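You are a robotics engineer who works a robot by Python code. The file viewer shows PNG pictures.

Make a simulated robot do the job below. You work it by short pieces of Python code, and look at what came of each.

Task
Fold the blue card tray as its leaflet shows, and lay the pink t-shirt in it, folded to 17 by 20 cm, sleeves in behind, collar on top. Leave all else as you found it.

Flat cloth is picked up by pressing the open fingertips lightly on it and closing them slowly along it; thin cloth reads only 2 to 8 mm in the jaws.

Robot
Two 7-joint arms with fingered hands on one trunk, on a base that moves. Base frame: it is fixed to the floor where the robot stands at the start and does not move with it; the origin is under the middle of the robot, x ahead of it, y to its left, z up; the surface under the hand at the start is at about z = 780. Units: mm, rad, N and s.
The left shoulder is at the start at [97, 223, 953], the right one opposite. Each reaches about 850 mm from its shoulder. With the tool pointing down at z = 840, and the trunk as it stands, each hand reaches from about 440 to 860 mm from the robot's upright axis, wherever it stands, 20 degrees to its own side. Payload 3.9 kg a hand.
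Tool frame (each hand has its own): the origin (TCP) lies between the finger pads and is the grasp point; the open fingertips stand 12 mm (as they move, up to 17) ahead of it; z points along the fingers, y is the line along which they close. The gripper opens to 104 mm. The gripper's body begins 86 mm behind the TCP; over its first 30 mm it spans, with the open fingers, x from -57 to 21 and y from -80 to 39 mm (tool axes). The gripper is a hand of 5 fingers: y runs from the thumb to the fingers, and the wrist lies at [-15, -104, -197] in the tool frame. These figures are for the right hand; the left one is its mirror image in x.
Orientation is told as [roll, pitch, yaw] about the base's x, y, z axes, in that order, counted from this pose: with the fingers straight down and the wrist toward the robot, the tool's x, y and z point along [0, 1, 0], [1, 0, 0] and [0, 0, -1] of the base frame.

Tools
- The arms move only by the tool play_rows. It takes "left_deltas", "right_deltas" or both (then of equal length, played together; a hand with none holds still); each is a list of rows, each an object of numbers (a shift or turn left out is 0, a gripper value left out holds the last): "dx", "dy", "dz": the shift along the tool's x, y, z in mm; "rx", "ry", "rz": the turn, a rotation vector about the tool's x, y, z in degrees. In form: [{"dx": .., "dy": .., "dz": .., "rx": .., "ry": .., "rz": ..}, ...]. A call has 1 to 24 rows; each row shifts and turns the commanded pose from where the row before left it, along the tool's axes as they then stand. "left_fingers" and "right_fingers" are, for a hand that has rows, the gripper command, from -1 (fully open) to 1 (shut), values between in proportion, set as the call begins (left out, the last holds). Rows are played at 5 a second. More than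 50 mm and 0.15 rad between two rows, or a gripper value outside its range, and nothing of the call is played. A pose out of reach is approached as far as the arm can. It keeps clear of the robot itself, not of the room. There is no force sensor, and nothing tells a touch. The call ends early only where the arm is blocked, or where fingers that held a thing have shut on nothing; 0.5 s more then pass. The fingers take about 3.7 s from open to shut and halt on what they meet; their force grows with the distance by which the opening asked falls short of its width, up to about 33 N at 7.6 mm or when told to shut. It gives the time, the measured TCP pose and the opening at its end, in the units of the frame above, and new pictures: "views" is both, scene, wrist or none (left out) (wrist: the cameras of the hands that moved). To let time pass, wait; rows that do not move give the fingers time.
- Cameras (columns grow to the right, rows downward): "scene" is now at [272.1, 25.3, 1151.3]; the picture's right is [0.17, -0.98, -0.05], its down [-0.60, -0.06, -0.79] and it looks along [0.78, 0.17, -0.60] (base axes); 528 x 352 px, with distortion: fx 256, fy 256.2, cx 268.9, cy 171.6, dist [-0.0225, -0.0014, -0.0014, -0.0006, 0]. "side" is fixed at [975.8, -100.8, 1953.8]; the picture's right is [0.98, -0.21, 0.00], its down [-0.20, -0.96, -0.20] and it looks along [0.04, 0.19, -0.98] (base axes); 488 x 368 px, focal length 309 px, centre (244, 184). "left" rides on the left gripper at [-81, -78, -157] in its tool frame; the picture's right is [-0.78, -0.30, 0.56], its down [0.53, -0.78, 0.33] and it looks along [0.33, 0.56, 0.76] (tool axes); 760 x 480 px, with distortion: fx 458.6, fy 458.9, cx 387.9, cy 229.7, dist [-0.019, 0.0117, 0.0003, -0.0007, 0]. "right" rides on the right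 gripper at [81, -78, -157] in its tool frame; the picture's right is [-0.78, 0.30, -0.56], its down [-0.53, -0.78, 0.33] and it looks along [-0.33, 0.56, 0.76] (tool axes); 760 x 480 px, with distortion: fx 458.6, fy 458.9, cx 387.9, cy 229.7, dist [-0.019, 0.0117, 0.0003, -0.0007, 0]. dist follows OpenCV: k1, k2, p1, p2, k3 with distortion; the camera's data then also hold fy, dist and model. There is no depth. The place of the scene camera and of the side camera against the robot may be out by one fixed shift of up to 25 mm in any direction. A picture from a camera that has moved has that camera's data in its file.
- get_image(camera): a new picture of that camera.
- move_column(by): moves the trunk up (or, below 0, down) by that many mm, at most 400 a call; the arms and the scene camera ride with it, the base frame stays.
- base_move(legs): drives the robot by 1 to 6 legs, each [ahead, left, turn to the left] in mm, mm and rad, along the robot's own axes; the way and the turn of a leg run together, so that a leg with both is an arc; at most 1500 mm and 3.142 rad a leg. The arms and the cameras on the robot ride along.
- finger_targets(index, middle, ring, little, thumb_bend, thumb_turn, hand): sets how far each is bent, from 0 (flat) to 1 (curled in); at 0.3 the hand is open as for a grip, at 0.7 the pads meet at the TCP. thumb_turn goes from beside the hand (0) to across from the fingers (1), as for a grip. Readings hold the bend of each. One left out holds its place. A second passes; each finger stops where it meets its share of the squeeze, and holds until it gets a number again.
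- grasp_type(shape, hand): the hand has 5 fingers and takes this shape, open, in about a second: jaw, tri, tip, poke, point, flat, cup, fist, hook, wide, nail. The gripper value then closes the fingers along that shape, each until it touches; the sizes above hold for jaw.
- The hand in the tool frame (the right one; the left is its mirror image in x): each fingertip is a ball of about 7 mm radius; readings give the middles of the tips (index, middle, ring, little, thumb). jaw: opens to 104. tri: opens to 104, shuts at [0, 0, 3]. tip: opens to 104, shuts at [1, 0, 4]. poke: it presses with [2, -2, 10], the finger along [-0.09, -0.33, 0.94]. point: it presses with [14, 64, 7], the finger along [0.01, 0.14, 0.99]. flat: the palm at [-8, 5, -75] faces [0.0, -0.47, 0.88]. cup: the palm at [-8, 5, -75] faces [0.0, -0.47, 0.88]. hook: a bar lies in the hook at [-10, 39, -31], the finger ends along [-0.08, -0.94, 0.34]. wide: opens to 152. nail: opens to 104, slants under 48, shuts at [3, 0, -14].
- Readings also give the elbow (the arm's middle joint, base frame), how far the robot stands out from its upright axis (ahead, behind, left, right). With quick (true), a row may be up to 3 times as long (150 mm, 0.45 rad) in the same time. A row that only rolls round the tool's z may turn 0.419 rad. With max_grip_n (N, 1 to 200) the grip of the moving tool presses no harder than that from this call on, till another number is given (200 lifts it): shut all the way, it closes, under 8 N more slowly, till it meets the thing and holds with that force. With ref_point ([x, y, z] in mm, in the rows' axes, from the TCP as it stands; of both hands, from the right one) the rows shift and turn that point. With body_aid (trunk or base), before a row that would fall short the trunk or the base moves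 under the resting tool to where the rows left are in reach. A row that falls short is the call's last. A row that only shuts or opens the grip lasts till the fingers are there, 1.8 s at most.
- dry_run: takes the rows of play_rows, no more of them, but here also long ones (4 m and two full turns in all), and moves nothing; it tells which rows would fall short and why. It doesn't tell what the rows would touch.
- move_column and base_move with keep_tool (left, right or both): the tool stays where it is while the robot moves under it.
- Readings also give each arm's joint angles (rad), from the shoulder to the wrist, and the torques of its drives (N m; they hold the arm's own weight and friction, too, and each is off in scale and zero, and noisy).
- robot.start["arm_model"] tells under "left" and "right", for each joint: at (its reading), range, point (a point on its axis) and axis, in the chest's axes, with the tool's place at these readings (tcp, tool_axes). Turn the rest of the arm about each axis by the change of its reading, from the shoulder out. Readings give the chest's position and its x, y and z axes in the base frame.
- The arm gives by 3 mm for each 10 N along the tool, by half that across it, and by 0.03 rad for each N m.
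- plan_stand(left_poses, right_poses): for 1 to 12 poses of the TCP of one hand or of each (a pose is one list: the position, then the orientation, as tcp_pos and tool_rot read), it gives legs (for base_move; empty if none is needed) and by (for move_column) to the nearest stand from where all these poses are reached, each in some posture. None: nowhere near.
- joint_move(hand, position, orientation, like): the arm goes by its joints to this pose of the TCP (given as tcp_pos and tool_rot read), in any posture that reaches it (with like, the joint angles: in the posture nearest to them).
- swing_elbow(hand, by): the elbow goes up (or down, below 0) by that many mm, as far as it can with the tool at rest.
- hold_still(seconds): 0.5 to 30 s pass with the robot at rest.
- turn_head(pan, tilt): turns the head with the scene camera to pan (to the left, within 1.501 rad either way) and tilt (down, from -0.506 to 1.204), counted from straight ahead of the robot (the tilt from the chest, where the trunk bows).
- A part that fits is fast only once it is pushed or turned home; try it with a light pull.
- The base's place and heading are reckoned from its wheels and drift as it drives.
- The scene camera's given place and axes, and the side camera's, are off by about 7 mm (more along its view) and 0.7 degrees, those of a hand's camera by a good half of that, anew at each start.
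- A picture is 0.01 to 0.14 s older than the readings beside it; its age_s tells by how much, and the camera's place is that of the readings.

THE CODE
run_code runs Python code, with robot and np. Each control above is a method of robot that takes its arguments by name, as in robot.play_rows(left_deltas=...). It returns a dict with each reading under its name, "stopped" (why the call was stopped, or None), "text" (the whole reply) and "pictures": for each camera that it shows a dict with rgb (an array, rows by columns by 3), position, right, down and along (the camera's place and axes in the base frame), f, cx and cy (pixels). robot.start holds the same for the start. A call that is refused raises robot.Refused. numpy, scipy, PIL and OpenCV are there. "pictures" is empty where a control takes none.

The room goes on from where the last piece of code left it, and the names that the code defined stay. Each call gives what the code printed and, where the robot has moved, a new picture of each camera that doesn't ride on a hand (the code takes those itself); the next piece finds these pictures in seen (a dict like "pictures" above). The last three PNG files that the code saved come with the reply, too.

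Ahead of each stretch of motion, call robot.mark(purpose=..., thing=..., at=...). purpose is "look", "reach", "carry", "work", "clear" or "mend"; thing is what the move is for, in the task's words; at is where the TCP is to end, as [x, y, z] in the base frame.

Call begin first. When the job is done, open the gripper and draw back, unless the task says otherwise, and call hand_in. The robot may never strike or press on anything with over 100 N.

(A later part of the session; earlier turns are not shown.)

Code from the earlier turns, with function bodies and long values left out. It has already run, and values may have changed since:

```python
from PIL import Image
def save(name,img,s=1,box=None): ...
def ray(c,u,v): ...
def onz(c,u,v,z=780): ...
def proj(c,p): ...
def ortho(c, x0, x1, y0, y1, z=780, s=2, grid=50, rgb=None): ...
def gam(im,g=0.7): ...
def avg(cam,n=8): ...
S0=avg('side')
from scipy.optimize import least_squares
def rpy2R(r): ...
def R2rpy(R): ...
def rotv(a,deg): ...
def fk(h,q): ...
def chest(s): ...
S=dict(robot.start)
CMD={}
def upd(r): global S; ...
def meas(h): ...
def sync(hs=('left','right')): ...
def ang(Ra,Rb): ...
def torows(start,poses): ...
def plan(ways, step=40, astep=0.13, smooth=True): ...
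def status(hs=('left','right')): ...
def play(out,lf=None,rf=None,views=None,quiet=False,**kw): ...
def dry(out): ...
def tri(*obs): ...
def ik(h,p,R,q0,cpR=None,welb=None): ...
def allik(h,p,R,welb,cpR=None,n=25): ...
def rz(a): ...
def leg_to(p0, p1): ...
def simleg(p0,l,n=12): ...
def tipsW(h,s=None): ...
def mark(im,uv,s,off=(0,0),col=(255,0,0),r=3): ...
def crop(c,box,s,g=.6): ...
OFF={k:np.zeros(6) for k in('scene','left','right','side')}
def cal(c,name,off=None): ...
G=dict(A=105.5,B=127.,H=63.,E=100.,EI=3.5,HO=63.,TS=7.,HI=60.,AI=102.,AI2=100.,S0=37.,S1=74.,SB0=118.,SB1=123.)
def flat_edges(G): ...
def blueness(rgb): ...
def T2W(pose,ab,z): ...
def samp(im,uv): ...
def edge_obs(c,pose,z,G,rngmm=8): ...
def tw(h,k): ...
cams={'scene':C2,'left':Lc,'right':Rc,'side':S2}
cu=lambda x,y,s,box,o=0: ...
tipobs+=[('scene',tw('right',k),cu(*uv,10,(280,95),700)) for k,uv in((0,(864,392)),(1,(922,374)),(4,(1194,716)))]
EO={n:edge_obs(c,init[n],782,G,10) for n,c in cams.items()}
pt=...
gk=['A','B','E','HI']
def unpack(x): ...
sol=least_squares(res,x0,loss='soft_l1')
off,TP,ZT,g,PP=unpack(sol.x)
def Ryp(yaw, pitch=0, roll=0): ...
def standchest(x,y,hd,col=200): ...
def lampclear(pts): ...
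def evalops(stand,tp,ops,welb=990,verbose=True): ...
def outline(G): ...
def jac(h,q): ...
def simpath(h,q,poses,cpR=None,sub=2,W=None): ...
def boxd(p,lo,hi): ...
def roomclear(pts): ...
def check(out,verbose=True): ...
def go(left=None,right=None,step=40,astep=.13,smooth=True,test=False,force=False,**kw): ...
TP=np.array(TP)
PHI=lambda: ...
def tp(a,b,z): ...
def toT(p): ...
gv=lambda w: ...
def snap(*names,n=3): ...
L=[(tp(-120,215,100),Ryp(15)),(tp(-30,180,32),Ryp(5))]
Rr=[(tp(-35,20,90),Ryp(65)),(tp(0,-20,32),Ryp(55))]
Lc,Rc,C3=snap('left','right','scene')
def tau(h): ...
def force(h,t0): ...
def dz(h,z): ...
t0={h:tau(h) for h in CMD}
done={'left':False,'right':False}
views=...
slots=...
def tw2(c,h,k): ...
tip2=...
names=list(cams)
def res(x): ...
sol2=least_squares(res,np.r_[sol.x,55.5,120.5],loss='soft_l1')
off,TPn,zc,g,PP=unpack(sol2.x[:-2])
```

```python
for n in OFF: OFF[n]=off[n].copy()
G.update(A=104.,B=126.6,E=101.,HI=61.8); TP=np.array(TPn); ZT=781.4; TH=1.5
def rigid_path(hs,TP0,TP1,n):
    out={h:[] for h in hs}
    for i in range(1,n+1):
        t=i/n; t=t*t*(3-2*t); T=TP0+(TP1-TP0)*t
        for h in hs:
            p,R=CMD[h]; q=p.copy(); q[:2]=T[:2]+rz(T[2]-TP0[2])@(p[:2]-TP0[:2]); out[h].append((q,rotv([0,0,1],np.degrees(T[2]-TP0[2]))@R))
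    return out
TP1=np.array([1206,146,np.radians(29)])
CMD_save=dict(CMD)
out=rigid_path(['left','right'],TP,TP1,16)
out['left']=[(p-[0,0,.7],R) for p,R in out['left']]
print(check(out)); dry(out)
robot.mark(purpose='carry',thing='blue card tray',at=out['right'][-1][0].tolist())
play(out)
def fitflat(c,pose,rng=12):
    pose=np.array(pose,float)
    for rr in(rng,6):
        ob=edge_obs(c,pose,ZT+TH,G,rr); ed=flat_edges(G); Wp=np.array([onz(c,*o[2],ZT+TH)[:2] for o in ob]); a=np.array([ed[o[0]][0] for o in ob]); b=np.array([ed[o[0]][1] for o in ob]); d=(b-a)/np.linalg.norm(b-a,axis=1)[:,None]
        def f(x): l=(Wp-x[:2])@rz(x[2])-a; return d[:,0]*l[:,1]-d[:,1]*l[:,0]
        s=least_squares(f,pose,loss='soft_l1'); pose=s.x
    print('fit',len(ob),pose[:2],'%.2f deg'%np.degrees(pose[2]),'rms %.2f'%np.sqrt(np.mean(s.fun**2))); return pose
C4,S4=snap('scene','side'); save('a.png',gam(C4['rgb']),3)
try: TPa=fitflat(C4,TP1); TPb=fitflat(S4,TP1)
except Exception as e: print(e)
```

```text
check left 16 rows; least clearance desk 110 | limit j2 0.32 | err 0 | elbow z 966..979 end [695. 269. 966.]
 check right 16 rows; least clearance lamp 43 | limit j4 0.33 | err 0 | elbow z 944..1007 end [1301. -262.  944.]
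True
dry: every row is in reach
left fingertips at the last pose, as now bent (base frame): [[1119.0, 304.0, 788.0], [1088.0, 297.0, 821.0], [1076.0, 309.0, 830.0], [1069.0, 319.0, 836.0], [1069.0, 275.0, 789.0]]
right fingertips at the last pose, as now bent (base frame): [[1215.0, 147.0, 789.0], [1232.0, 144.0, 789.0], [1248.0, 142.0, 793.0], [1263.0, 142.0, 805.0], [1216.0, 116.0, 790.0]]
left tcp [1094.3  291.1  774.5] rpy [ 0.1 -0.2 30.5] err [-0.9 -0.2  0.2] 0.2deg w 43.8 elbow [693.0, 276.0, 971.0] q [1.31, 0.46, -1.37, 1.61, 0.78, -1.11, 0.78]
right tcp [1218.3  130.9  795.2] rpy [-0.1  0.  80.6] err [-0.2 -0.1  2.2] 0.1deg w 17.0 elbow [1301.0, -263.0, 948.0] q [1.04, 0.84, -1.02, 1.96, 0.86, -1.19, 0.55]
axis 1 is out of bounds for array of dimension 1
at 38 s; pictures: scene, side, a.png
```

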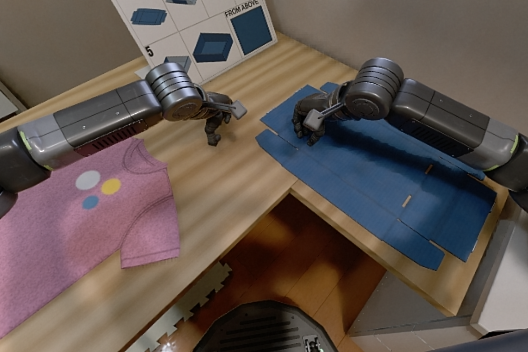

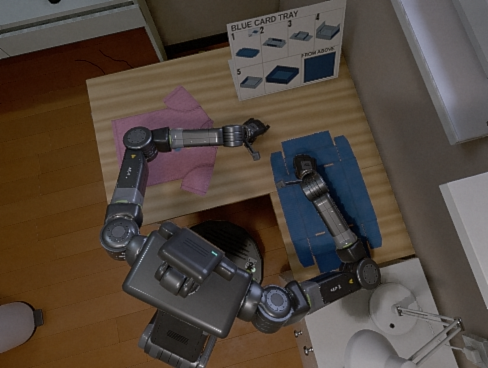

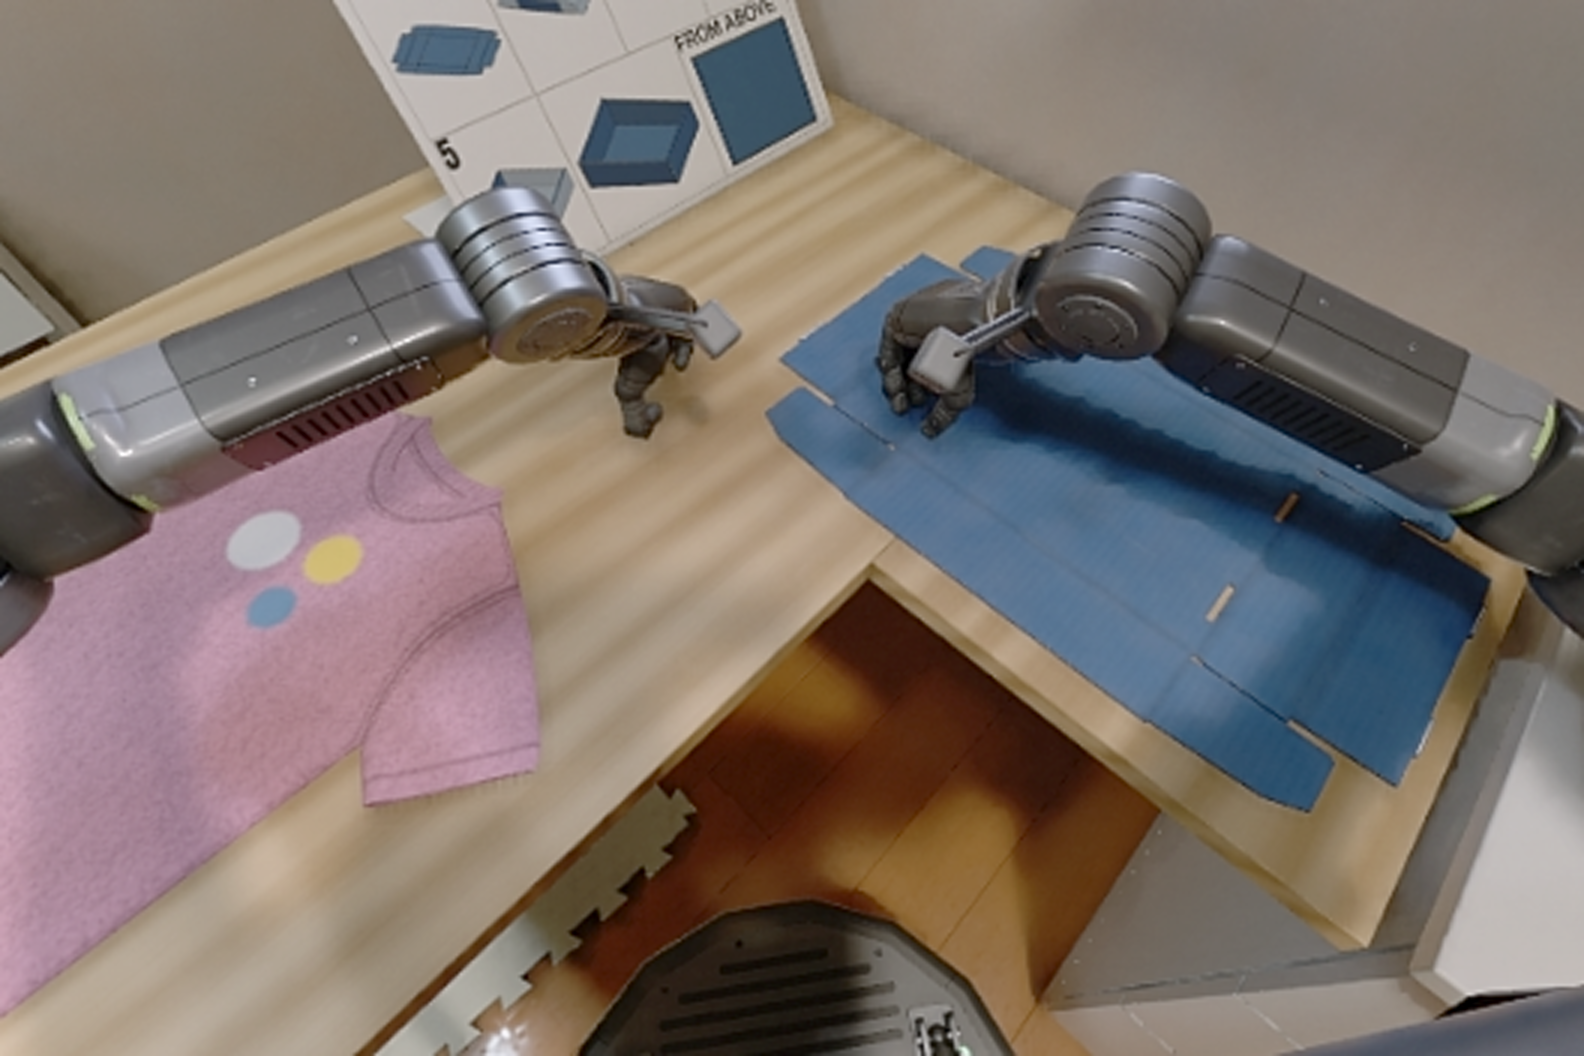

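```python
TP=fitflat(C4,TP); 
def inTool(c,u,v,xp):
    h=c['name']; s=c['S']; p=np.array(s[h+'_tcp_pos']); R=rpy2R(s[h+'_tool_rot']); o,d=ray(c,u,v); o=R.T@(o-p); d=R.T@d; return o+d*(xp-o[0])/d[0]
Lc=cal(Lc,'left')
print('thumb IP',inTool(Lc,828/2,858/2,-10),'index DIP',inTool(Lc,692/2,420/2,-9),'PIP',inTool(Lc,622/2,330/2,-10))
NT={'left':np.array([-.6,-29.5,-14.3]),'right':np.array([.6,-29.5,-14.3])}; NI={'left':np.array([-1,29,-13.6]),'right':np.array([1,29,-13.6])}
def at(tip,p,R): return (np.array(p)-R@tip,R)
Rl=Ryp(PHI(),18)
L=[(CMD['left'][0]+[0,-15,22],None),at(NT['left'],tp(-190,110,30),Ryp(PHI()+5,14)),at(NT['left'],tp(-186,90,13),Rl)]
Rr=[(CMD['right'][0]+[8,-15,20],None),(tp(20,-10,32),Ryp(72)),(tp(20,-15,11),Ryp(72))]
robot.mark(purpose='reach',thing='blue card tray',at=L[-1][0].tolist())
go(left=L,right=Rr,step=[25,35,10])
Lc,Rc=snap('left','right'); save('a.png',gam(Lc['rgb'],.55),2); save('b.png',gam(Rc['rgb'],.55),1)
```

```text
fit 75 [1300.8    6.9] 3.50 deg rms 0.38
thumb IP [-10.  -51.7 -28.5] index DIP [ -9.   40.6 -24. ] PIP [-10.   55.7 -42.3]
 check left 10 rows; least clearance desk 74 | limit j4 0.56 | err 0 | elbow z 927..979 end [721. 248. 927.]
 check right 10 rows; least clearance lamp 35 | limit j4 0.44 | err 0 | elbow z 951..1024 end [1301. -412. 1020.]
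left tcp [1142.1   87.4  789.8] rpy [  0.1 -18.    3.5] err [ 0.1 -0.5 -0.1] 0.1deg w 43.8 elbow [721.0, 249.0, 927.0] q [1.18, 0.34, -1.48, 1.94, 0.41, -0.94, 0.86]
right tcp [1322.3   -8.   795.7] rpy [ 0.1 -0.2 72.2] err [ 0.7 -1.1  3.3] 0.3deg w 15.0 elbow [1298.0, -414.0, 1024.0] q [0.83, 1.35, -0.91, 2.06, 1.06, -0.88, 0.46]
at 41 s; pictures: scene, side, a.png, b.png
```

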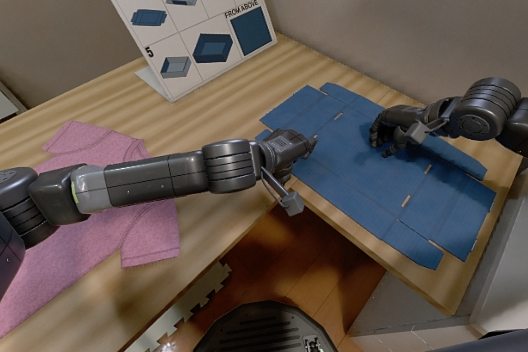

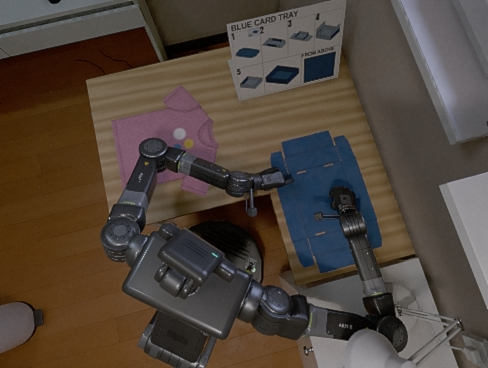

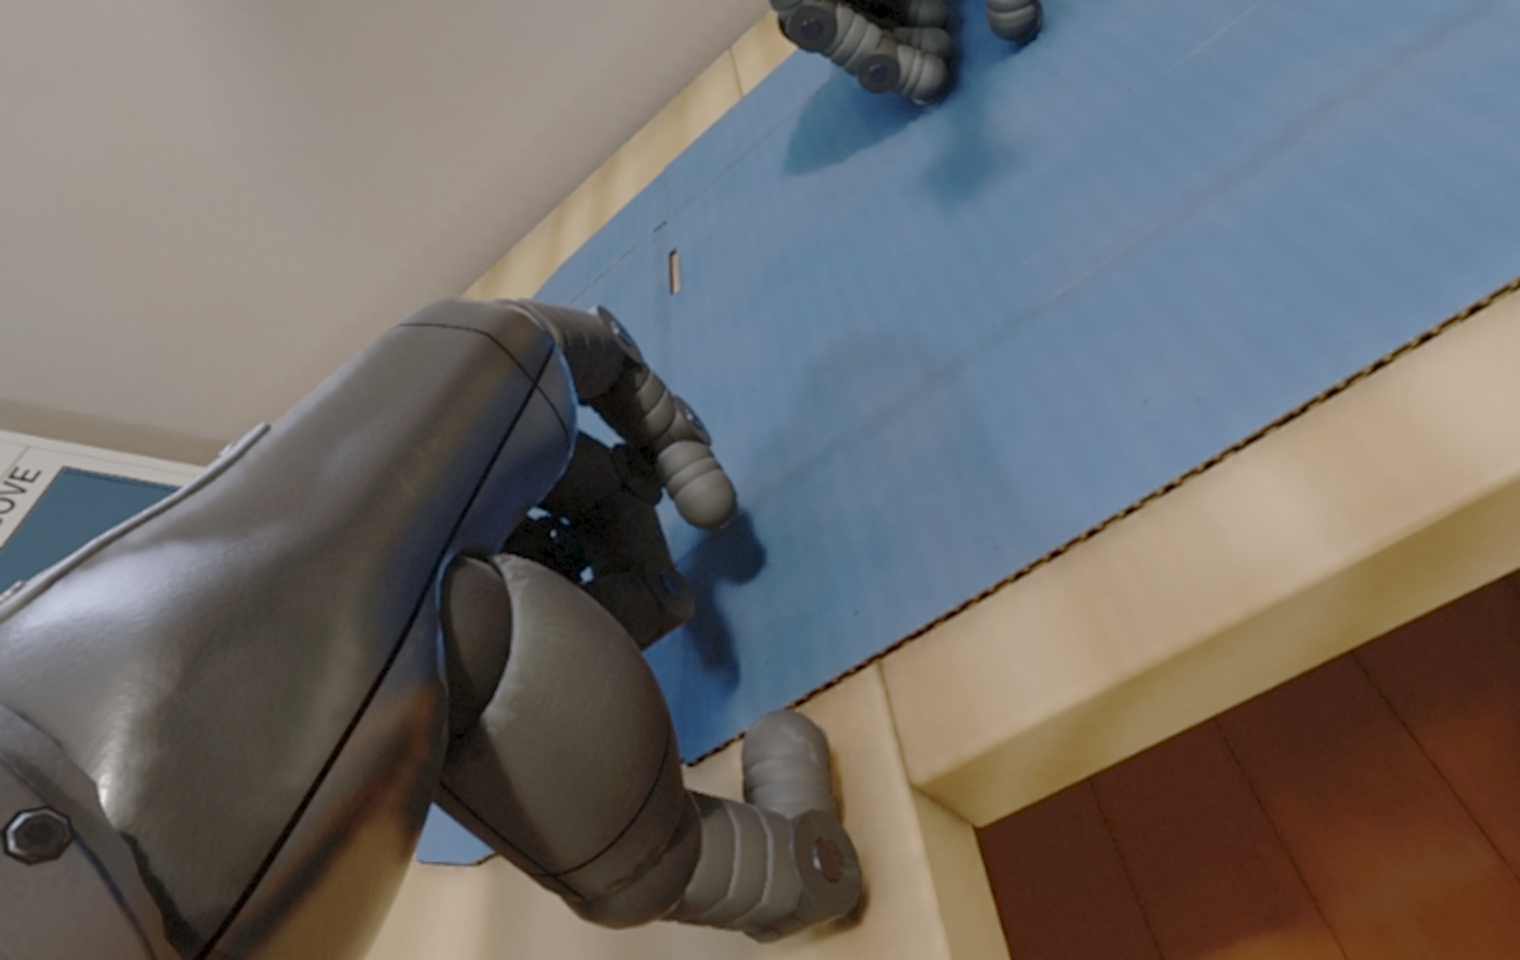

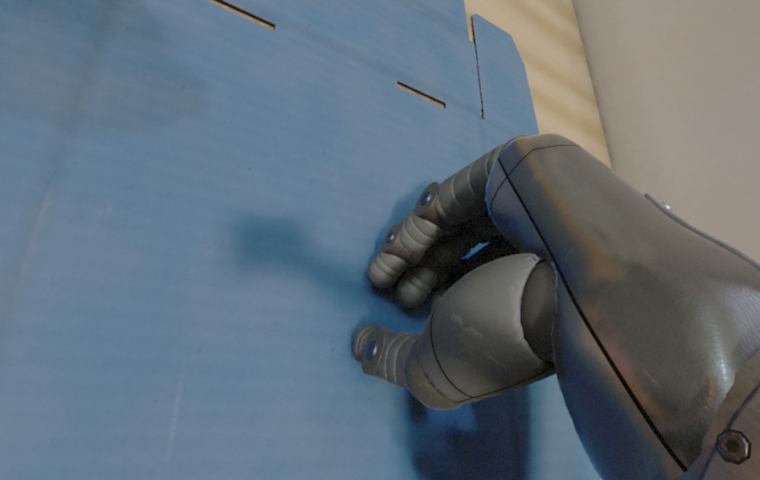

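```python
Lc=snap('left',n=8)
a=crop(Lc,(385,0,535,70),9,.45); b=crop(Lc,(335,310,485,380),9,.45)
Image.fromarray(np.vstack([a,b])).save('a.png')
print(toT(tipsW('left')[4]), toT([onz(Lc,u/2,v/2,ZT+TH) for u,v in((900,642),(1100,522),(700,758))]))
```

```text
[[-186.8   88.8   13.1]] [[-167.    67.2    1.5]
 [-166.1   22.7    1.5]
 [-167.2  119.8    1.5]]
at 41 s; pictures: a.png
```

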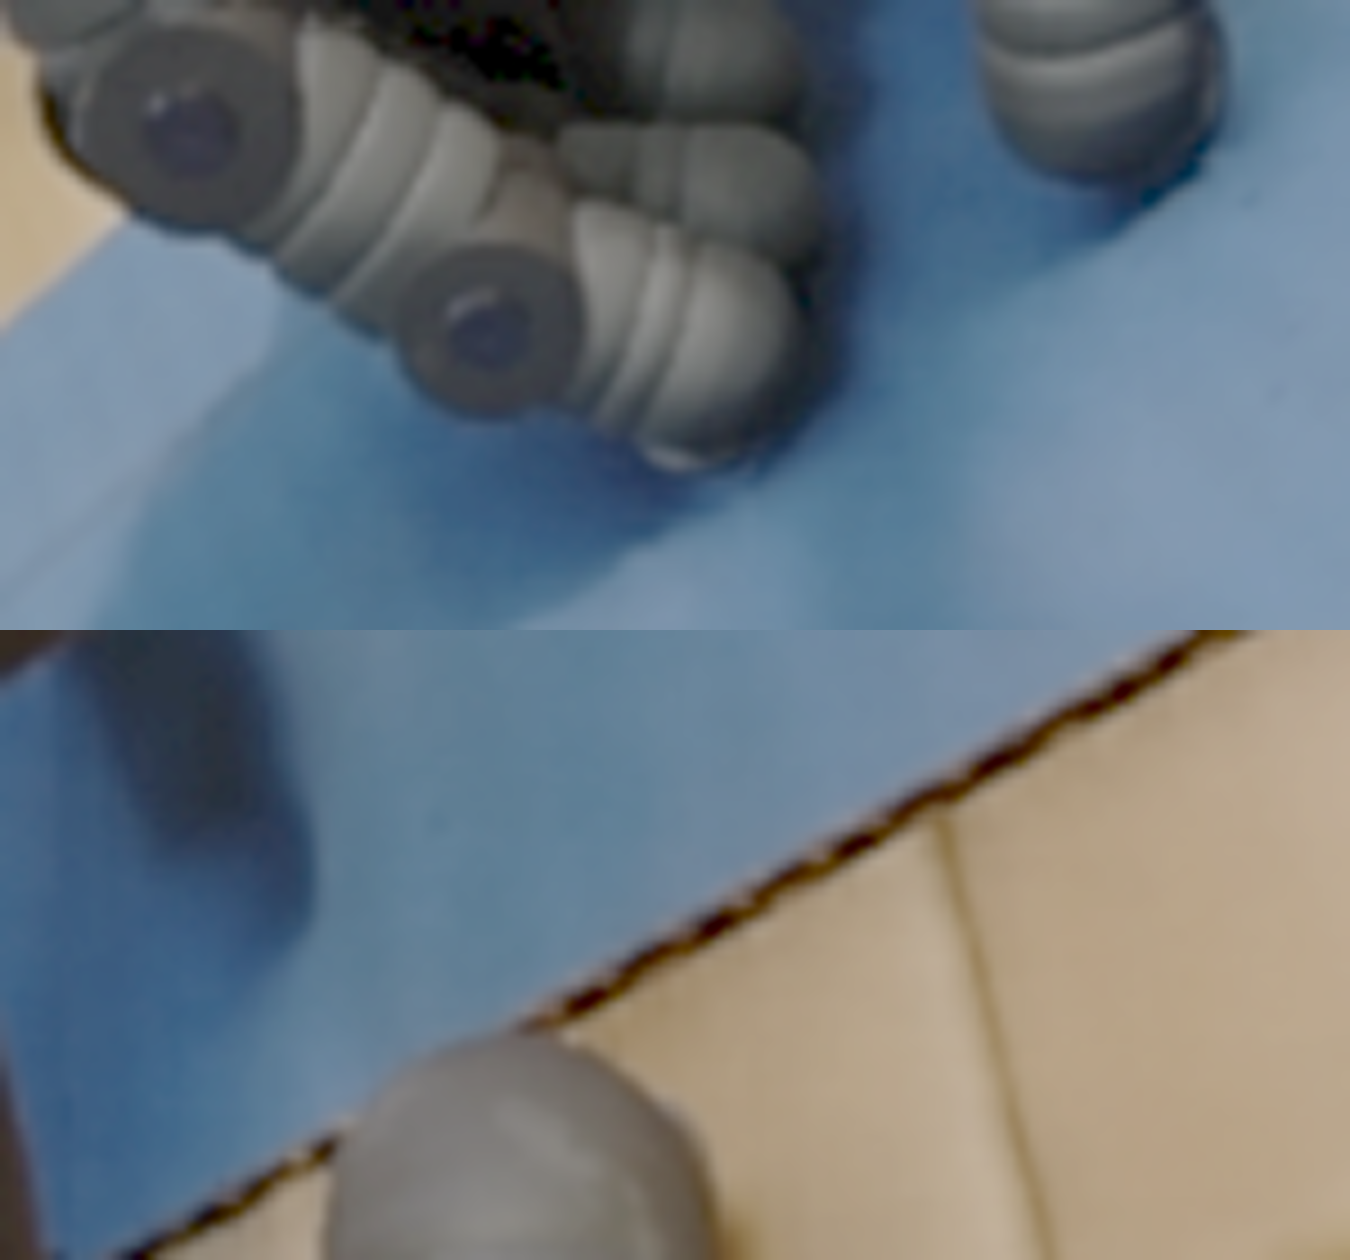

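```python
def tipT(h,tip): p,R=meas(h); return toT(p+R@tip)[0]
robot.mark(purpose='work',thing='blue card tray',at=at(NT['left'],tp(-168,90,7),Rl)[0].tolist())
t0=tau('left')
for z in (8,6.5,5,3.5):
    go(left=[at(NT['left'],tp(-183,90,z),Rl)],quiet=True); e=meas('left')[0]-CMD['left'][0]; print(z,e,force('left',t0),tipT('left',NT['left']),S['left_fingertips'][4])
    if e[2]>1.0: break
zn=z
go(left=[at(NT['left'],tp(-169,90,zn),Rl)],step=4,quiet=True); e=meas('left')[0]-CMD['left'][0]; print(e,force('left',t0),tipT('left',NT['left']),S['left_fingertips'][4])
Lc=snap('left'); save('a.png',gam(Lc['rgb'],.55),2)
print(toT([onz(Lc,u/2,v/2,ZT+TH) for u,v in((900,642),)]))
```

```text
8 [ 0.2 -0.5  0.2] [ 3.5  0.4 -2.1] [-182.8   89.4    8.2] [-1.2, -30.3, -14.8]
6.5 [ 0.2 -0.3  0.5] [ 1.9 -0.8 -0.3] [-182.8   89.6    7. ] [-1.2, -30.3, -14.8]
5 [-0.5 -0.6  1.6] [-0.3 -0.4  1.9] [-183.5   89.4    6.7] [-1.2, -30.3, -14.8]
[-3.3 -0.6  1.9] [-6.8 -0.3  3.9] [-172.2   89.6    7.2] [-1.6, -30.4, -15.0]
[[-158.4   64.5    1.5]]
at 44 s; pictures: scene, side, a.png
```

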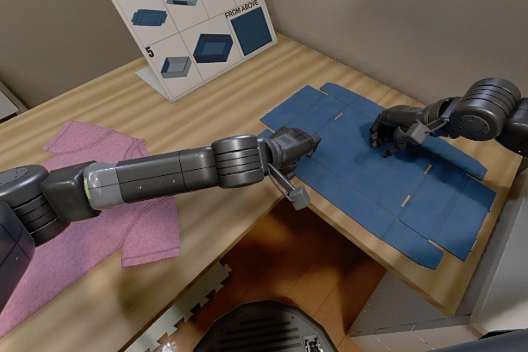

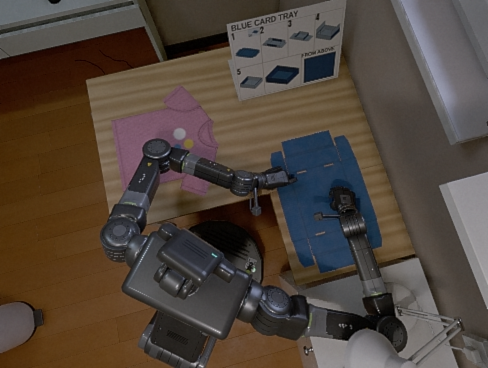

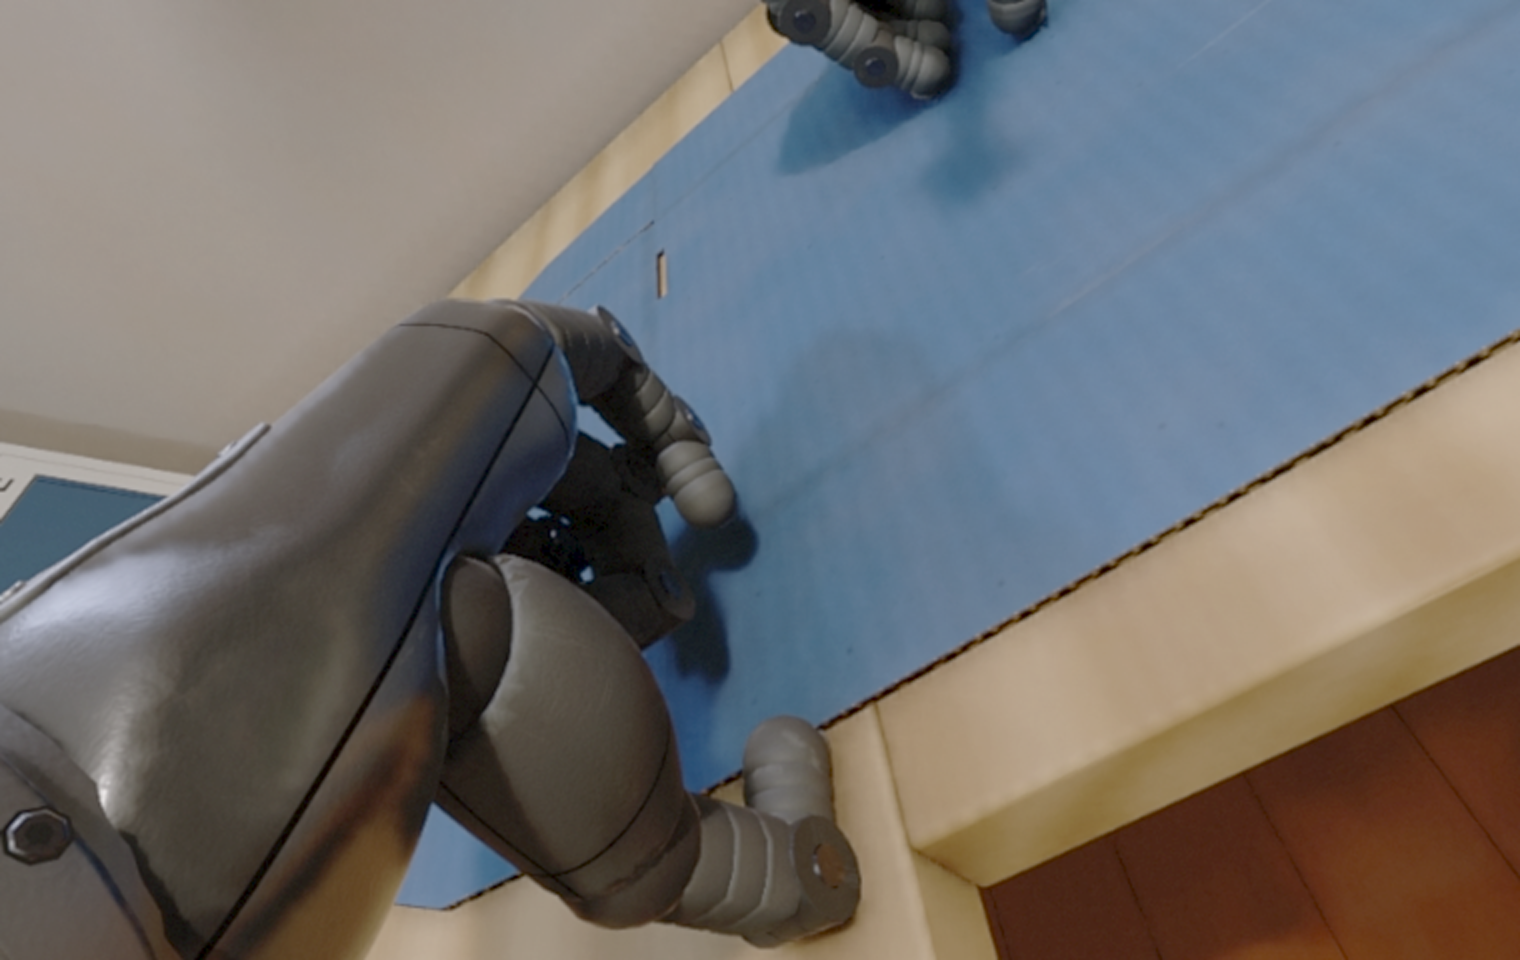

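```python
def arc(r,th,b,ha=-104,sg=-1,z0=0.5): return tp(ha+sg*r*np.cos(np.radians(th)),b,z0+r*np.sin(np.radians(th)))
way=[at(NT['left'],arc(65.3,th,90),Rl) for th in (7,10,14,19,24,30)]
robot.mark(purpose='work',thing='blue card tray',at=way[-1][0].tolist())
go(left=way,step=10,quiet=True); e=meas('left')[0]-CMD['left'][0]; print(e,force('left',t0),tipT('left',NT['left']),S['left_fingertips'][4]); status()
Lc,Rc=snap('left','right'); save('a.png',gam(Lc['rgb'],.55),2)
```

```text
[-0.8  0.1 -0.7] [ 1.9 -0.3 -1.5] [-161.3   90.1   32.5] [-0.6, -30.3, -14.8]
left tcp [1166.6   89.6  809.4] rpy [  0.1 -18.    3.6] err [-0.8  0.1 -0.7] 0.2deg w 43.8 elbow [744.0, 247.0, 938.0] q [1.23, 0.28, -1.45, 1.88, 0.48, -0.95, 0.83]
right tcp [1323.3   -7.4  795.4] rpy [ 0.  -0.3 72.2] err [ 1.7 -0.5  3. ] 0.3deg w 17.0 elbow [1298.0, -414.0, 1024.0] q [0.83, 1.35, -0.9, 2.06, 1.06, -0.88, 0.46]
at 46 s; pictures: scene, side, a.png
```

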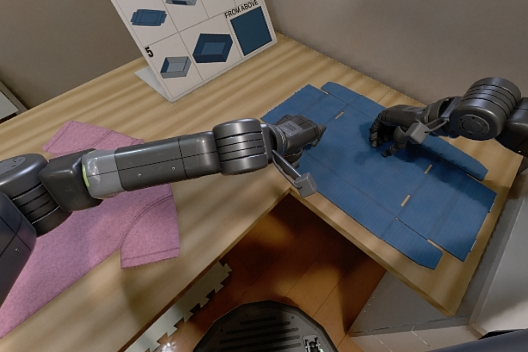

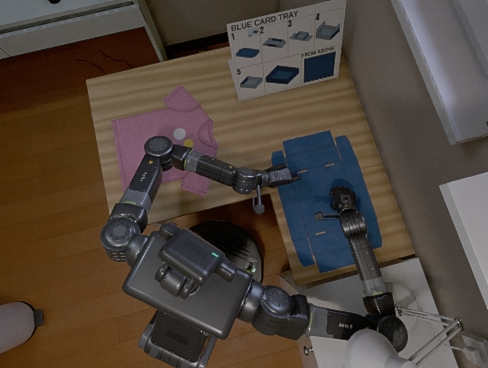

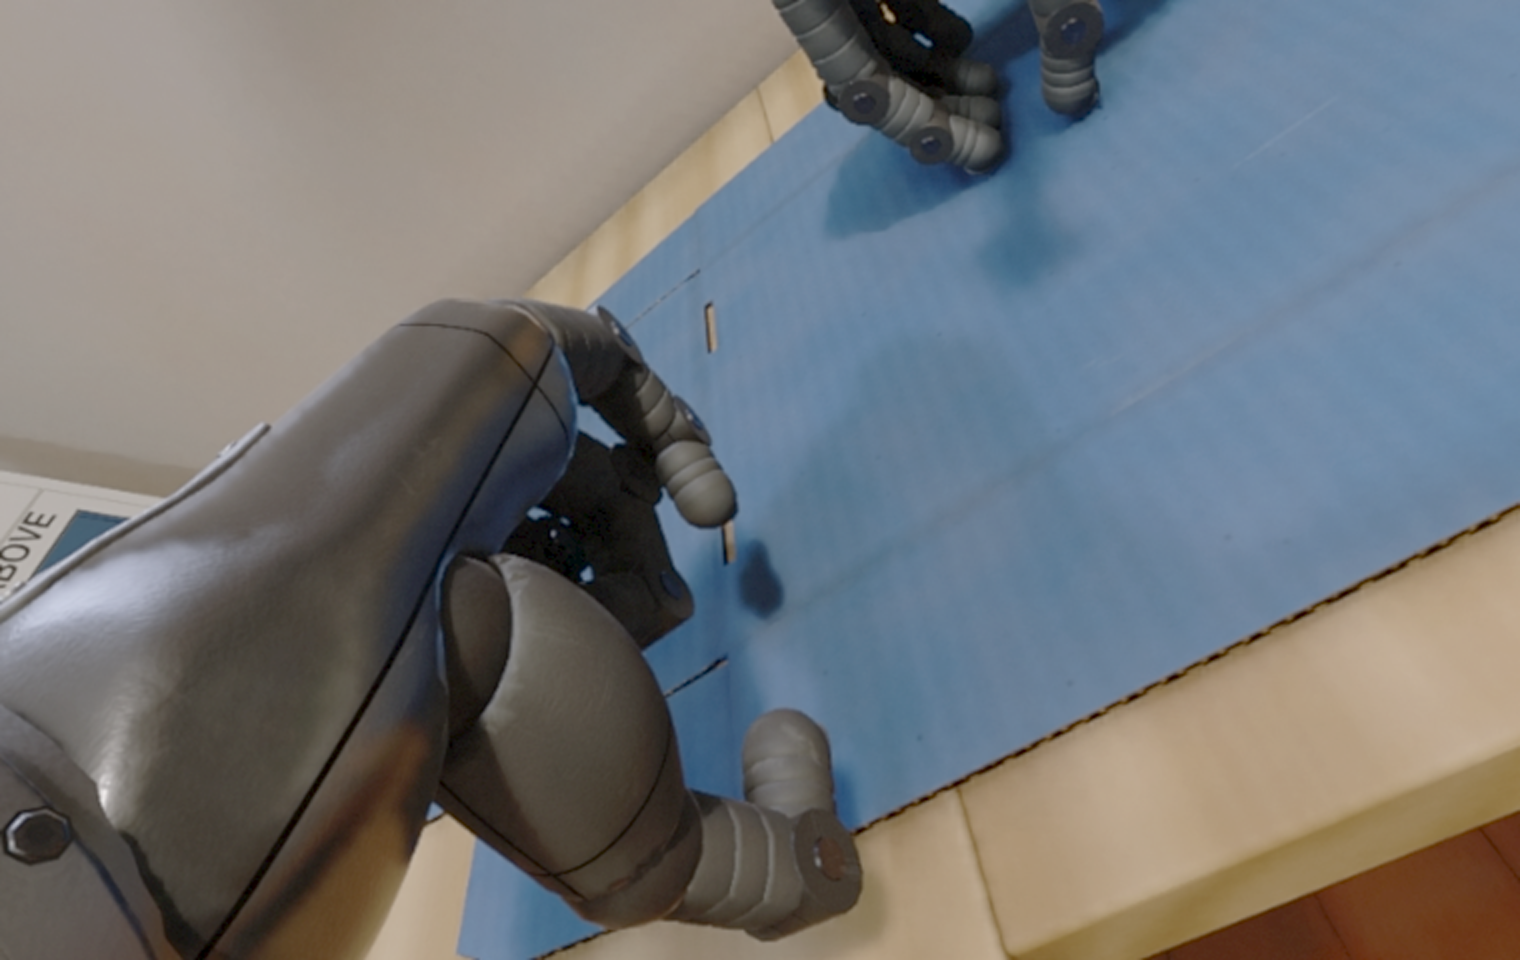

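```python
Lc,C5=snap('left','scene',n=8)
a=crop(Lc,(430,20,570,100),10,.4)
Image.fromarray(a).save('a.png')
fitflat(C5,TP)
print(toT([onz(Lc,u/2,v/2,ZT+TH) for u,v in((1000,760),(1300,605),(1500,508),(711,327))]))
print(np.round(S['right_fingertips'],1).tolist())
```

```text
fit 81 [1303.5    7.3] 2.86 deg rms 0.39
[[-162.5   62.9    1.5]
 [-161.9    3.3    1.5]
 [-162.5  -29.1    1.5]
 [  56.9  119.4    1.5]]
[[5.7, 15.2, 3.4], [-10.5, 15.9, 4.6], [-27.4, 16.7, 0.5], [-42.4, 18.5, -12.7], [0.3, -16.2, 2.5]]
at 46 s; pictures: a.png
```

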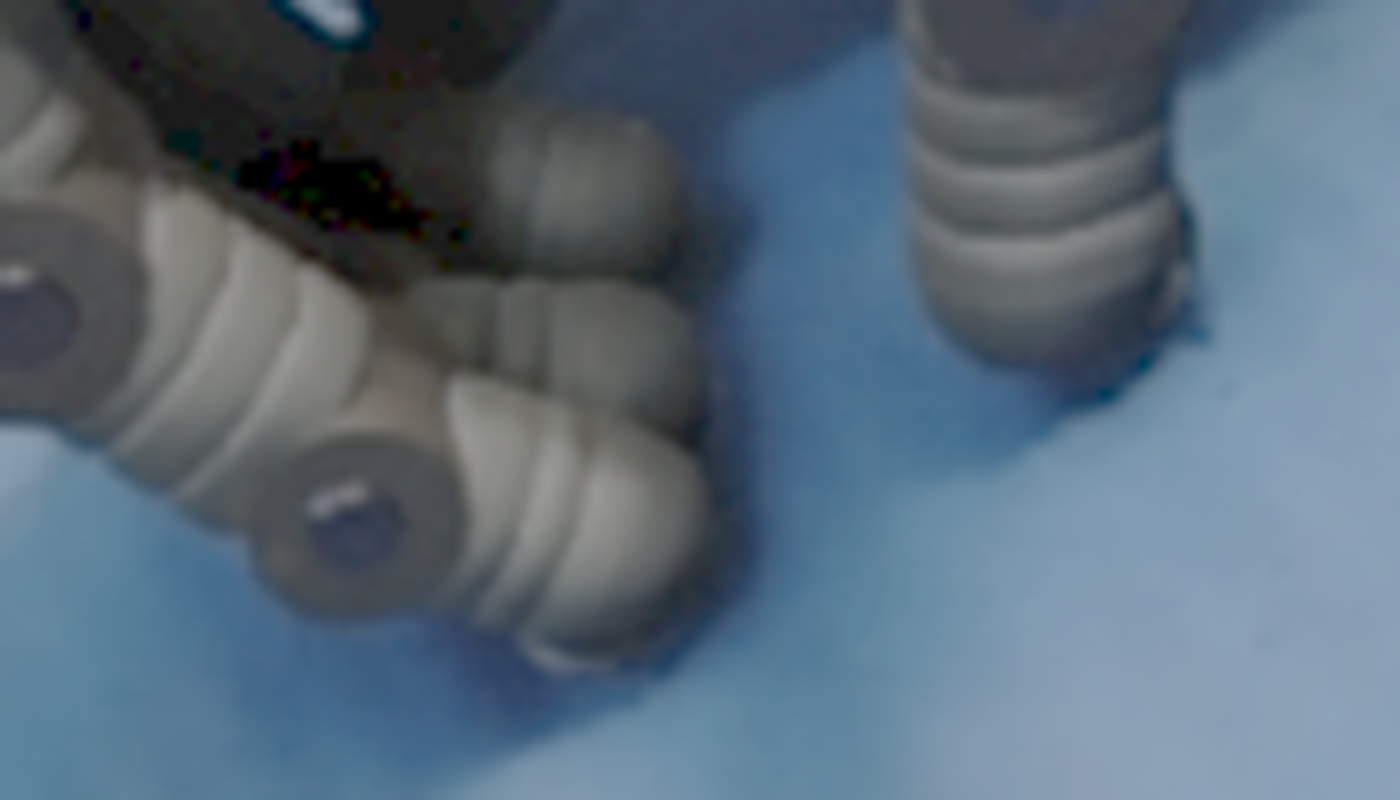

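```python
TP=np.array([1303.7,7.3,np.radians(2.86)])
L=[(tp(-110,93,32),Ryp(PHI(),8)),(tp(-85,100,24),Ryp(PHI()))]; Rr=[(CMD['right'][0]+[0,-5,14],None),(tp(22,-50,24),Ryp(70))]
robot.mark(purpose='reach',thing='blue card tray',at=tp(22,-50,10).tolist())
go(left=L,right=Rr,step=[8,6],lf=-1,rf=-1)
print(S['left_fingertips'],S['right_fingertips'])
```

```text
check left 9 rows; least clearance desk 100 | limit j2 0.44 | err 0 | elbow z 953..993 end [826. 222. 993.]
 check right 9 rows; least clearance lamp 19 | limit j4 0.39 | err 0 | elbow z 1020..1051 end [1292. -444. 1051.]
left tcp [1213.   102.7  804.8] rpy [ 0.  -0.2  2.9] err [-0.8 -0.2 -0.6] 0.2deg w 96.8 elbow [824.0, 226.0, 992.0] q [1.42, 0.04, -1.47, 1.47, 0.94, -1.06, 0.58]
right tcp [1328.6  -41.7  804.3] rpy [ 0.2 -0.1 70.1] err [ 0.4 -0.2 -1.1] 0.3deg w 98.2 elbow [1288.0, -443.0, 1057.0] q [0.79, 1.49, -0.9, 2.12, 1.1, -0.81, 0.49]
[[-0.5, 56.8, 2.2], [9.3, -3.0, -46.2], [24.9, -6.9, -56.1], [36.2, -7.9, -62.2], [-0.3, -59.3, 1.5]] [[7.1, 59.4, 3.3], [-10.9, 58.7, 3.9], [-28.0, 59.1, 0.3], [-42.0, 53.8, -17.4], [0.3, -58.7, 1.1]]
at 50 s; pictures: scene, side
```

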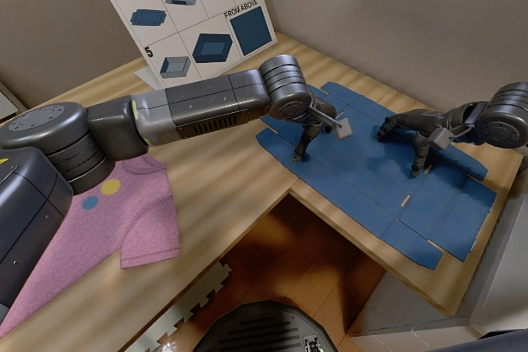

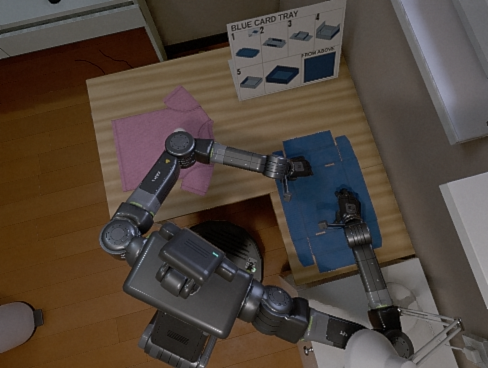

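```python
robot.mark(purpose='carry',thing='blue card tray',at=[1240,77,791])
go(left=[dz('left',795),dz('left',789.5)],right=[dz('right',796),dz('right',791.5)],step=[10,6],quiet=True); status()
TP1=np.array([1200,115,np.radians(22)]); TPm=TP+(TP1-TP)*.25
out=rigid_path(['left','right'],TP,TPm,5); check(out); play(out)
C5,S5=snap('scene','side')
TPa=fitflat(C5,(TP+TPm)/2,22); print(TPm[:2],np.degrees(TPm[2]))
save('a.png',np.hstack([gam(S0['rgb'])[260:,320:],gam(S5['rgb'])[260:,320:]]),4)
```

```text
left tcp [1212.9  102.5  791.3] rpy [ 0.1 -0.3  2.9] err [-0.9 -0.4  1.8] 0.3deg w 96.8 elbow [823.0, 223.0, 984.0] q [1.39, 0.04, -1.48, 1.45, 0.92, -1.04, 0.57]
right tcp [1328.  -41.  794.] rpy [ 0.1 -0.6 70.1] err [-0.2  0.5  2.5] 0.6deg w 98.0 elbow [1288.0, -442.0, 1053.0] q [0.77, 1.48, -0.92, 2.11, 1.06, -0.78, 0.52]
 check left 5 rows; least clearance desk 127 | limit j2 0.45 | err 0 | elbow z 982..984 end [794. 238. 982.]
 check right 5 rows; least clearance lamp 23 | limit j4 0.41 | err 0 | elbow z 1021..1043 end [1299. -418. 1021.]
left tcp [1180.3  120.7  791.1] rpy [ 0.  -0.3  7.6] err [ 0.1 -1.3  1.6] 0.3deg w 96.2 elbow [793.0, 242.0, 983.0] q [1.39, 0.14, -1.49, 1.59, 0.86, -1.08, 0.7]
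right tcp [1307.9  -12.4  794. ] rpy [-0.2 -0.9 74.6] err [1.7 0.  2.5] 1.0deg w 98.2 elbow [1296.0, -420.0, 1028.0] q [0.8, 1.37, -0.9, 2.11, 1.04, -0.86, 0.47]
fit 90 [1287.8   21.6] 4.88 deg rms 0.33
[1277.8   34.2] 7.645
at 53 s; pictures: scene, side, a.png
```

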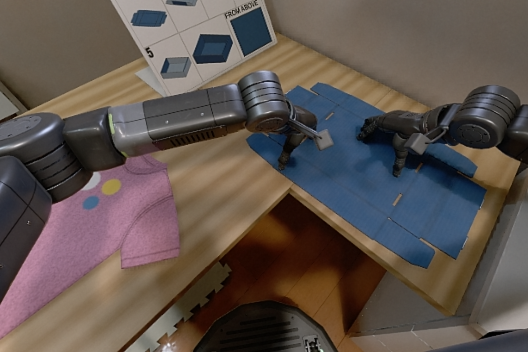

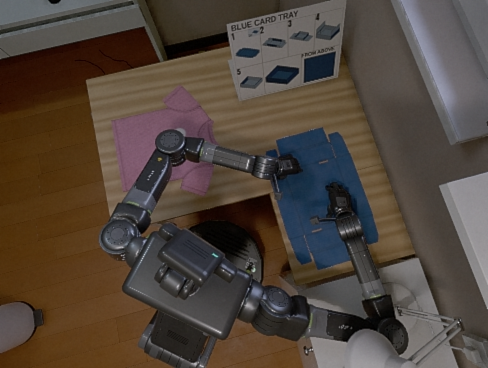

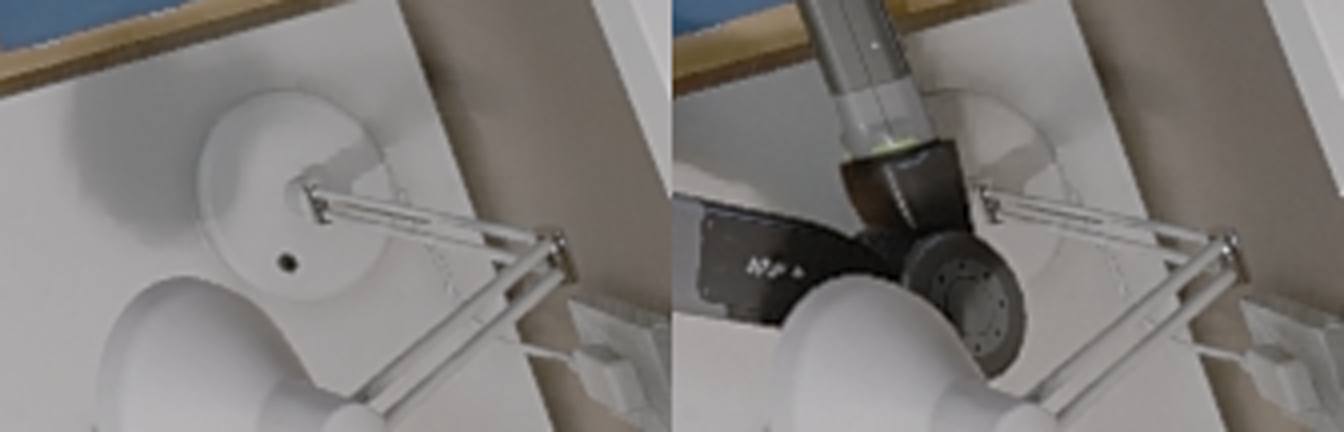

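```python
TP=TPa; print(S['left_fingertips'],S['right_fingertips']); print(toT(tipsW('left')[[0,4]]),toT(tipsW('right')[[0,1,4]]))
TPm=TP+np.array([-42,38,np.radians(2)])
out=rigid_path(['left','right'],TP,TPm,8); check(out); play(out)
C5=snap('scene'); TPa=fitflat(C5,TP+(TPm-TP)*.7,22); print(TPm[:2],np.degrees(TPm[2])); TP=TPa
print(toT(tipsW('left')[[0,4]]),toT(tipsW('right')[[0,1,4]]))
```

```text
[[-0.1, 60.2, 1.8], [9.3, -3.0, -46.2], [24.9, -6.9, -56.1], [36.2, -7.9, -62.2], [-1.3, -58.5, 0.5]] [[7.1, 59.4, 3.3], [-10.9, 58.7, 3.9], [-28.0, 59.1, 0.3], [-42.0, 53.8, -17.4], [0.3, -58.7, 1.1]]
[[ -38.6  110.7    8.2]
 [-157.1  103.8    8.9]] [[ 31.1  22.7  10.2]
 [ 47.7  15.8   9.7]
 [ -3.5 -90.5  10.6]]
 check left 8 rows; least clearance desk 128 | limit j2 0.56 | err 0 | elbow z 984..985 end [746. 262. 985.]
 check right 8 rows; least clearance lamp 36 | limit j4 0.38 | err 0 | elbow z 986..1019 end [1305. -378.  986.]
left tcp [1135.3  154.7  792.4] rpy [-0.2 -0.9  9.3] err [ 0.5 -1.5  2.9] 1.0deg w 97.8 elbow [744.0, 265.0, 980.0] q [1.37, 0.31, -1.47, 1.73, 0.86, -1.08, 0.7]
right tcp [1266.9   25.6  793.8] rpy [ 0.  -0.9 76.3] err [ 1.5 -0.7  2.3] 1.0deg w 98.2 elbow [1304.0, -381.0, 997.0] q [0.89, 1.22, -0.96, 2.14, 0.93, -0.99, 0.57]
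fit 45 [1276.9   37.9] 4.91 deg rms 0.67
[1245.8   59.6] 6.884435724239025
[[ -79.7  132.7    6.6]
 [-190.8  123.9    8. ]] [[  1.2  47.2  10.1]
 [ 18.1  40.8   9.4]
 [-30.  -66.9  10.4]]
at 58 s; pictures: scene, side
```

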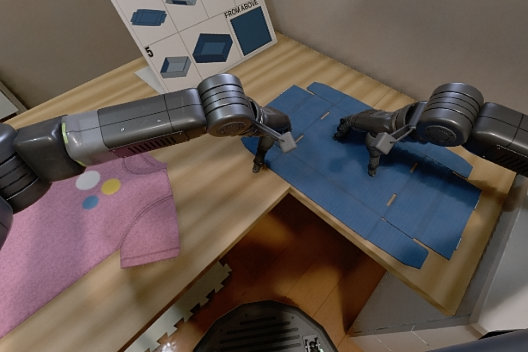

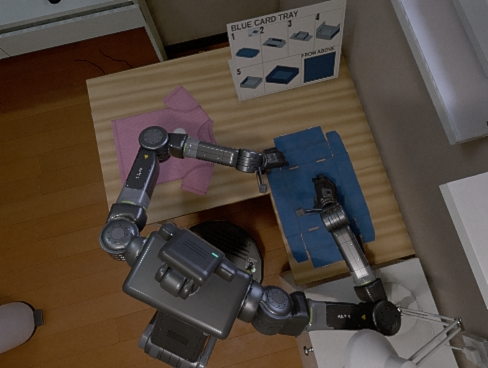

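```python
JI={'right':np.array([5.5,59,3.2]),'left':np.array([-5.5,59,3.2])}
Rp=Ryp(PHI()+28,-7); Rl=Ryp(PHI(),25)
Rr=[(CMD['right'][0]+[3,0,18],None),at(JI['right'],tp(150,10,32),Rp),at(JI['right'],tp(186,0,22),Rp),at(JI['right'],tp(184,0,7),Rp)]
L=[(CMD['left'][0]+[0,0,22],None),at(NT['left'],tp(-225,60,45),Ryp(PHI(),15)),at(NT['left'],tp(-235,18,30),Rl),at(NT['left'],tp(-235,15,20),Rl)]
robot.mark(purpose='reach',thing='blue card tray',at=Rr[-1][0].tolist())
go(left=L,right=Rr,step=[20,35,25,8],lf=gv(44)); print(toT(tipsW('right')[[0,1,2,4]]))
Rc=snap('right'); save('a.png',gam(Rc['rgb'],.55),1.5)
```

```text
check left 12 rows; least clearance desk 44 | limit j4 0.23 | err 0 | elbow z 896..993 end [672. 236. 896.]
 check right 12 rows; least clearance lamp 50 | limit j4 0.37 | err 0 | elbow z 984..997 end [1314. -338.  984.]
left tcp [1073.    35.8  800.1] rpy [  0.  -25.    4.7] err [-1.  -0.3 -0.8] 0.2deg w 44.0 elbow [672.0, 239.0, 894.0] q [1.03, 0.45, -1.54, 2.28, 0.06, -1.08, 1.04]
right tcp [1414.6   17.2  798.9] rpy [ 0.   6.9 32.8] err [ 0.3 -0.2  0.1] 0.2deg w 97.8 elbow [1311.0, -338.0, 984.0] q [1.0, 1.09, -0.88, 1.75, 0.86, -1.35, 0.95]
[[183.9   1.3   7.1]
 [191.7 -15.    6.6]
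 [200.4 -29.7  10.1]
 [ 83.7 -59.4  23.4]]
at 62 s; pictures: scene, side, a.png
```

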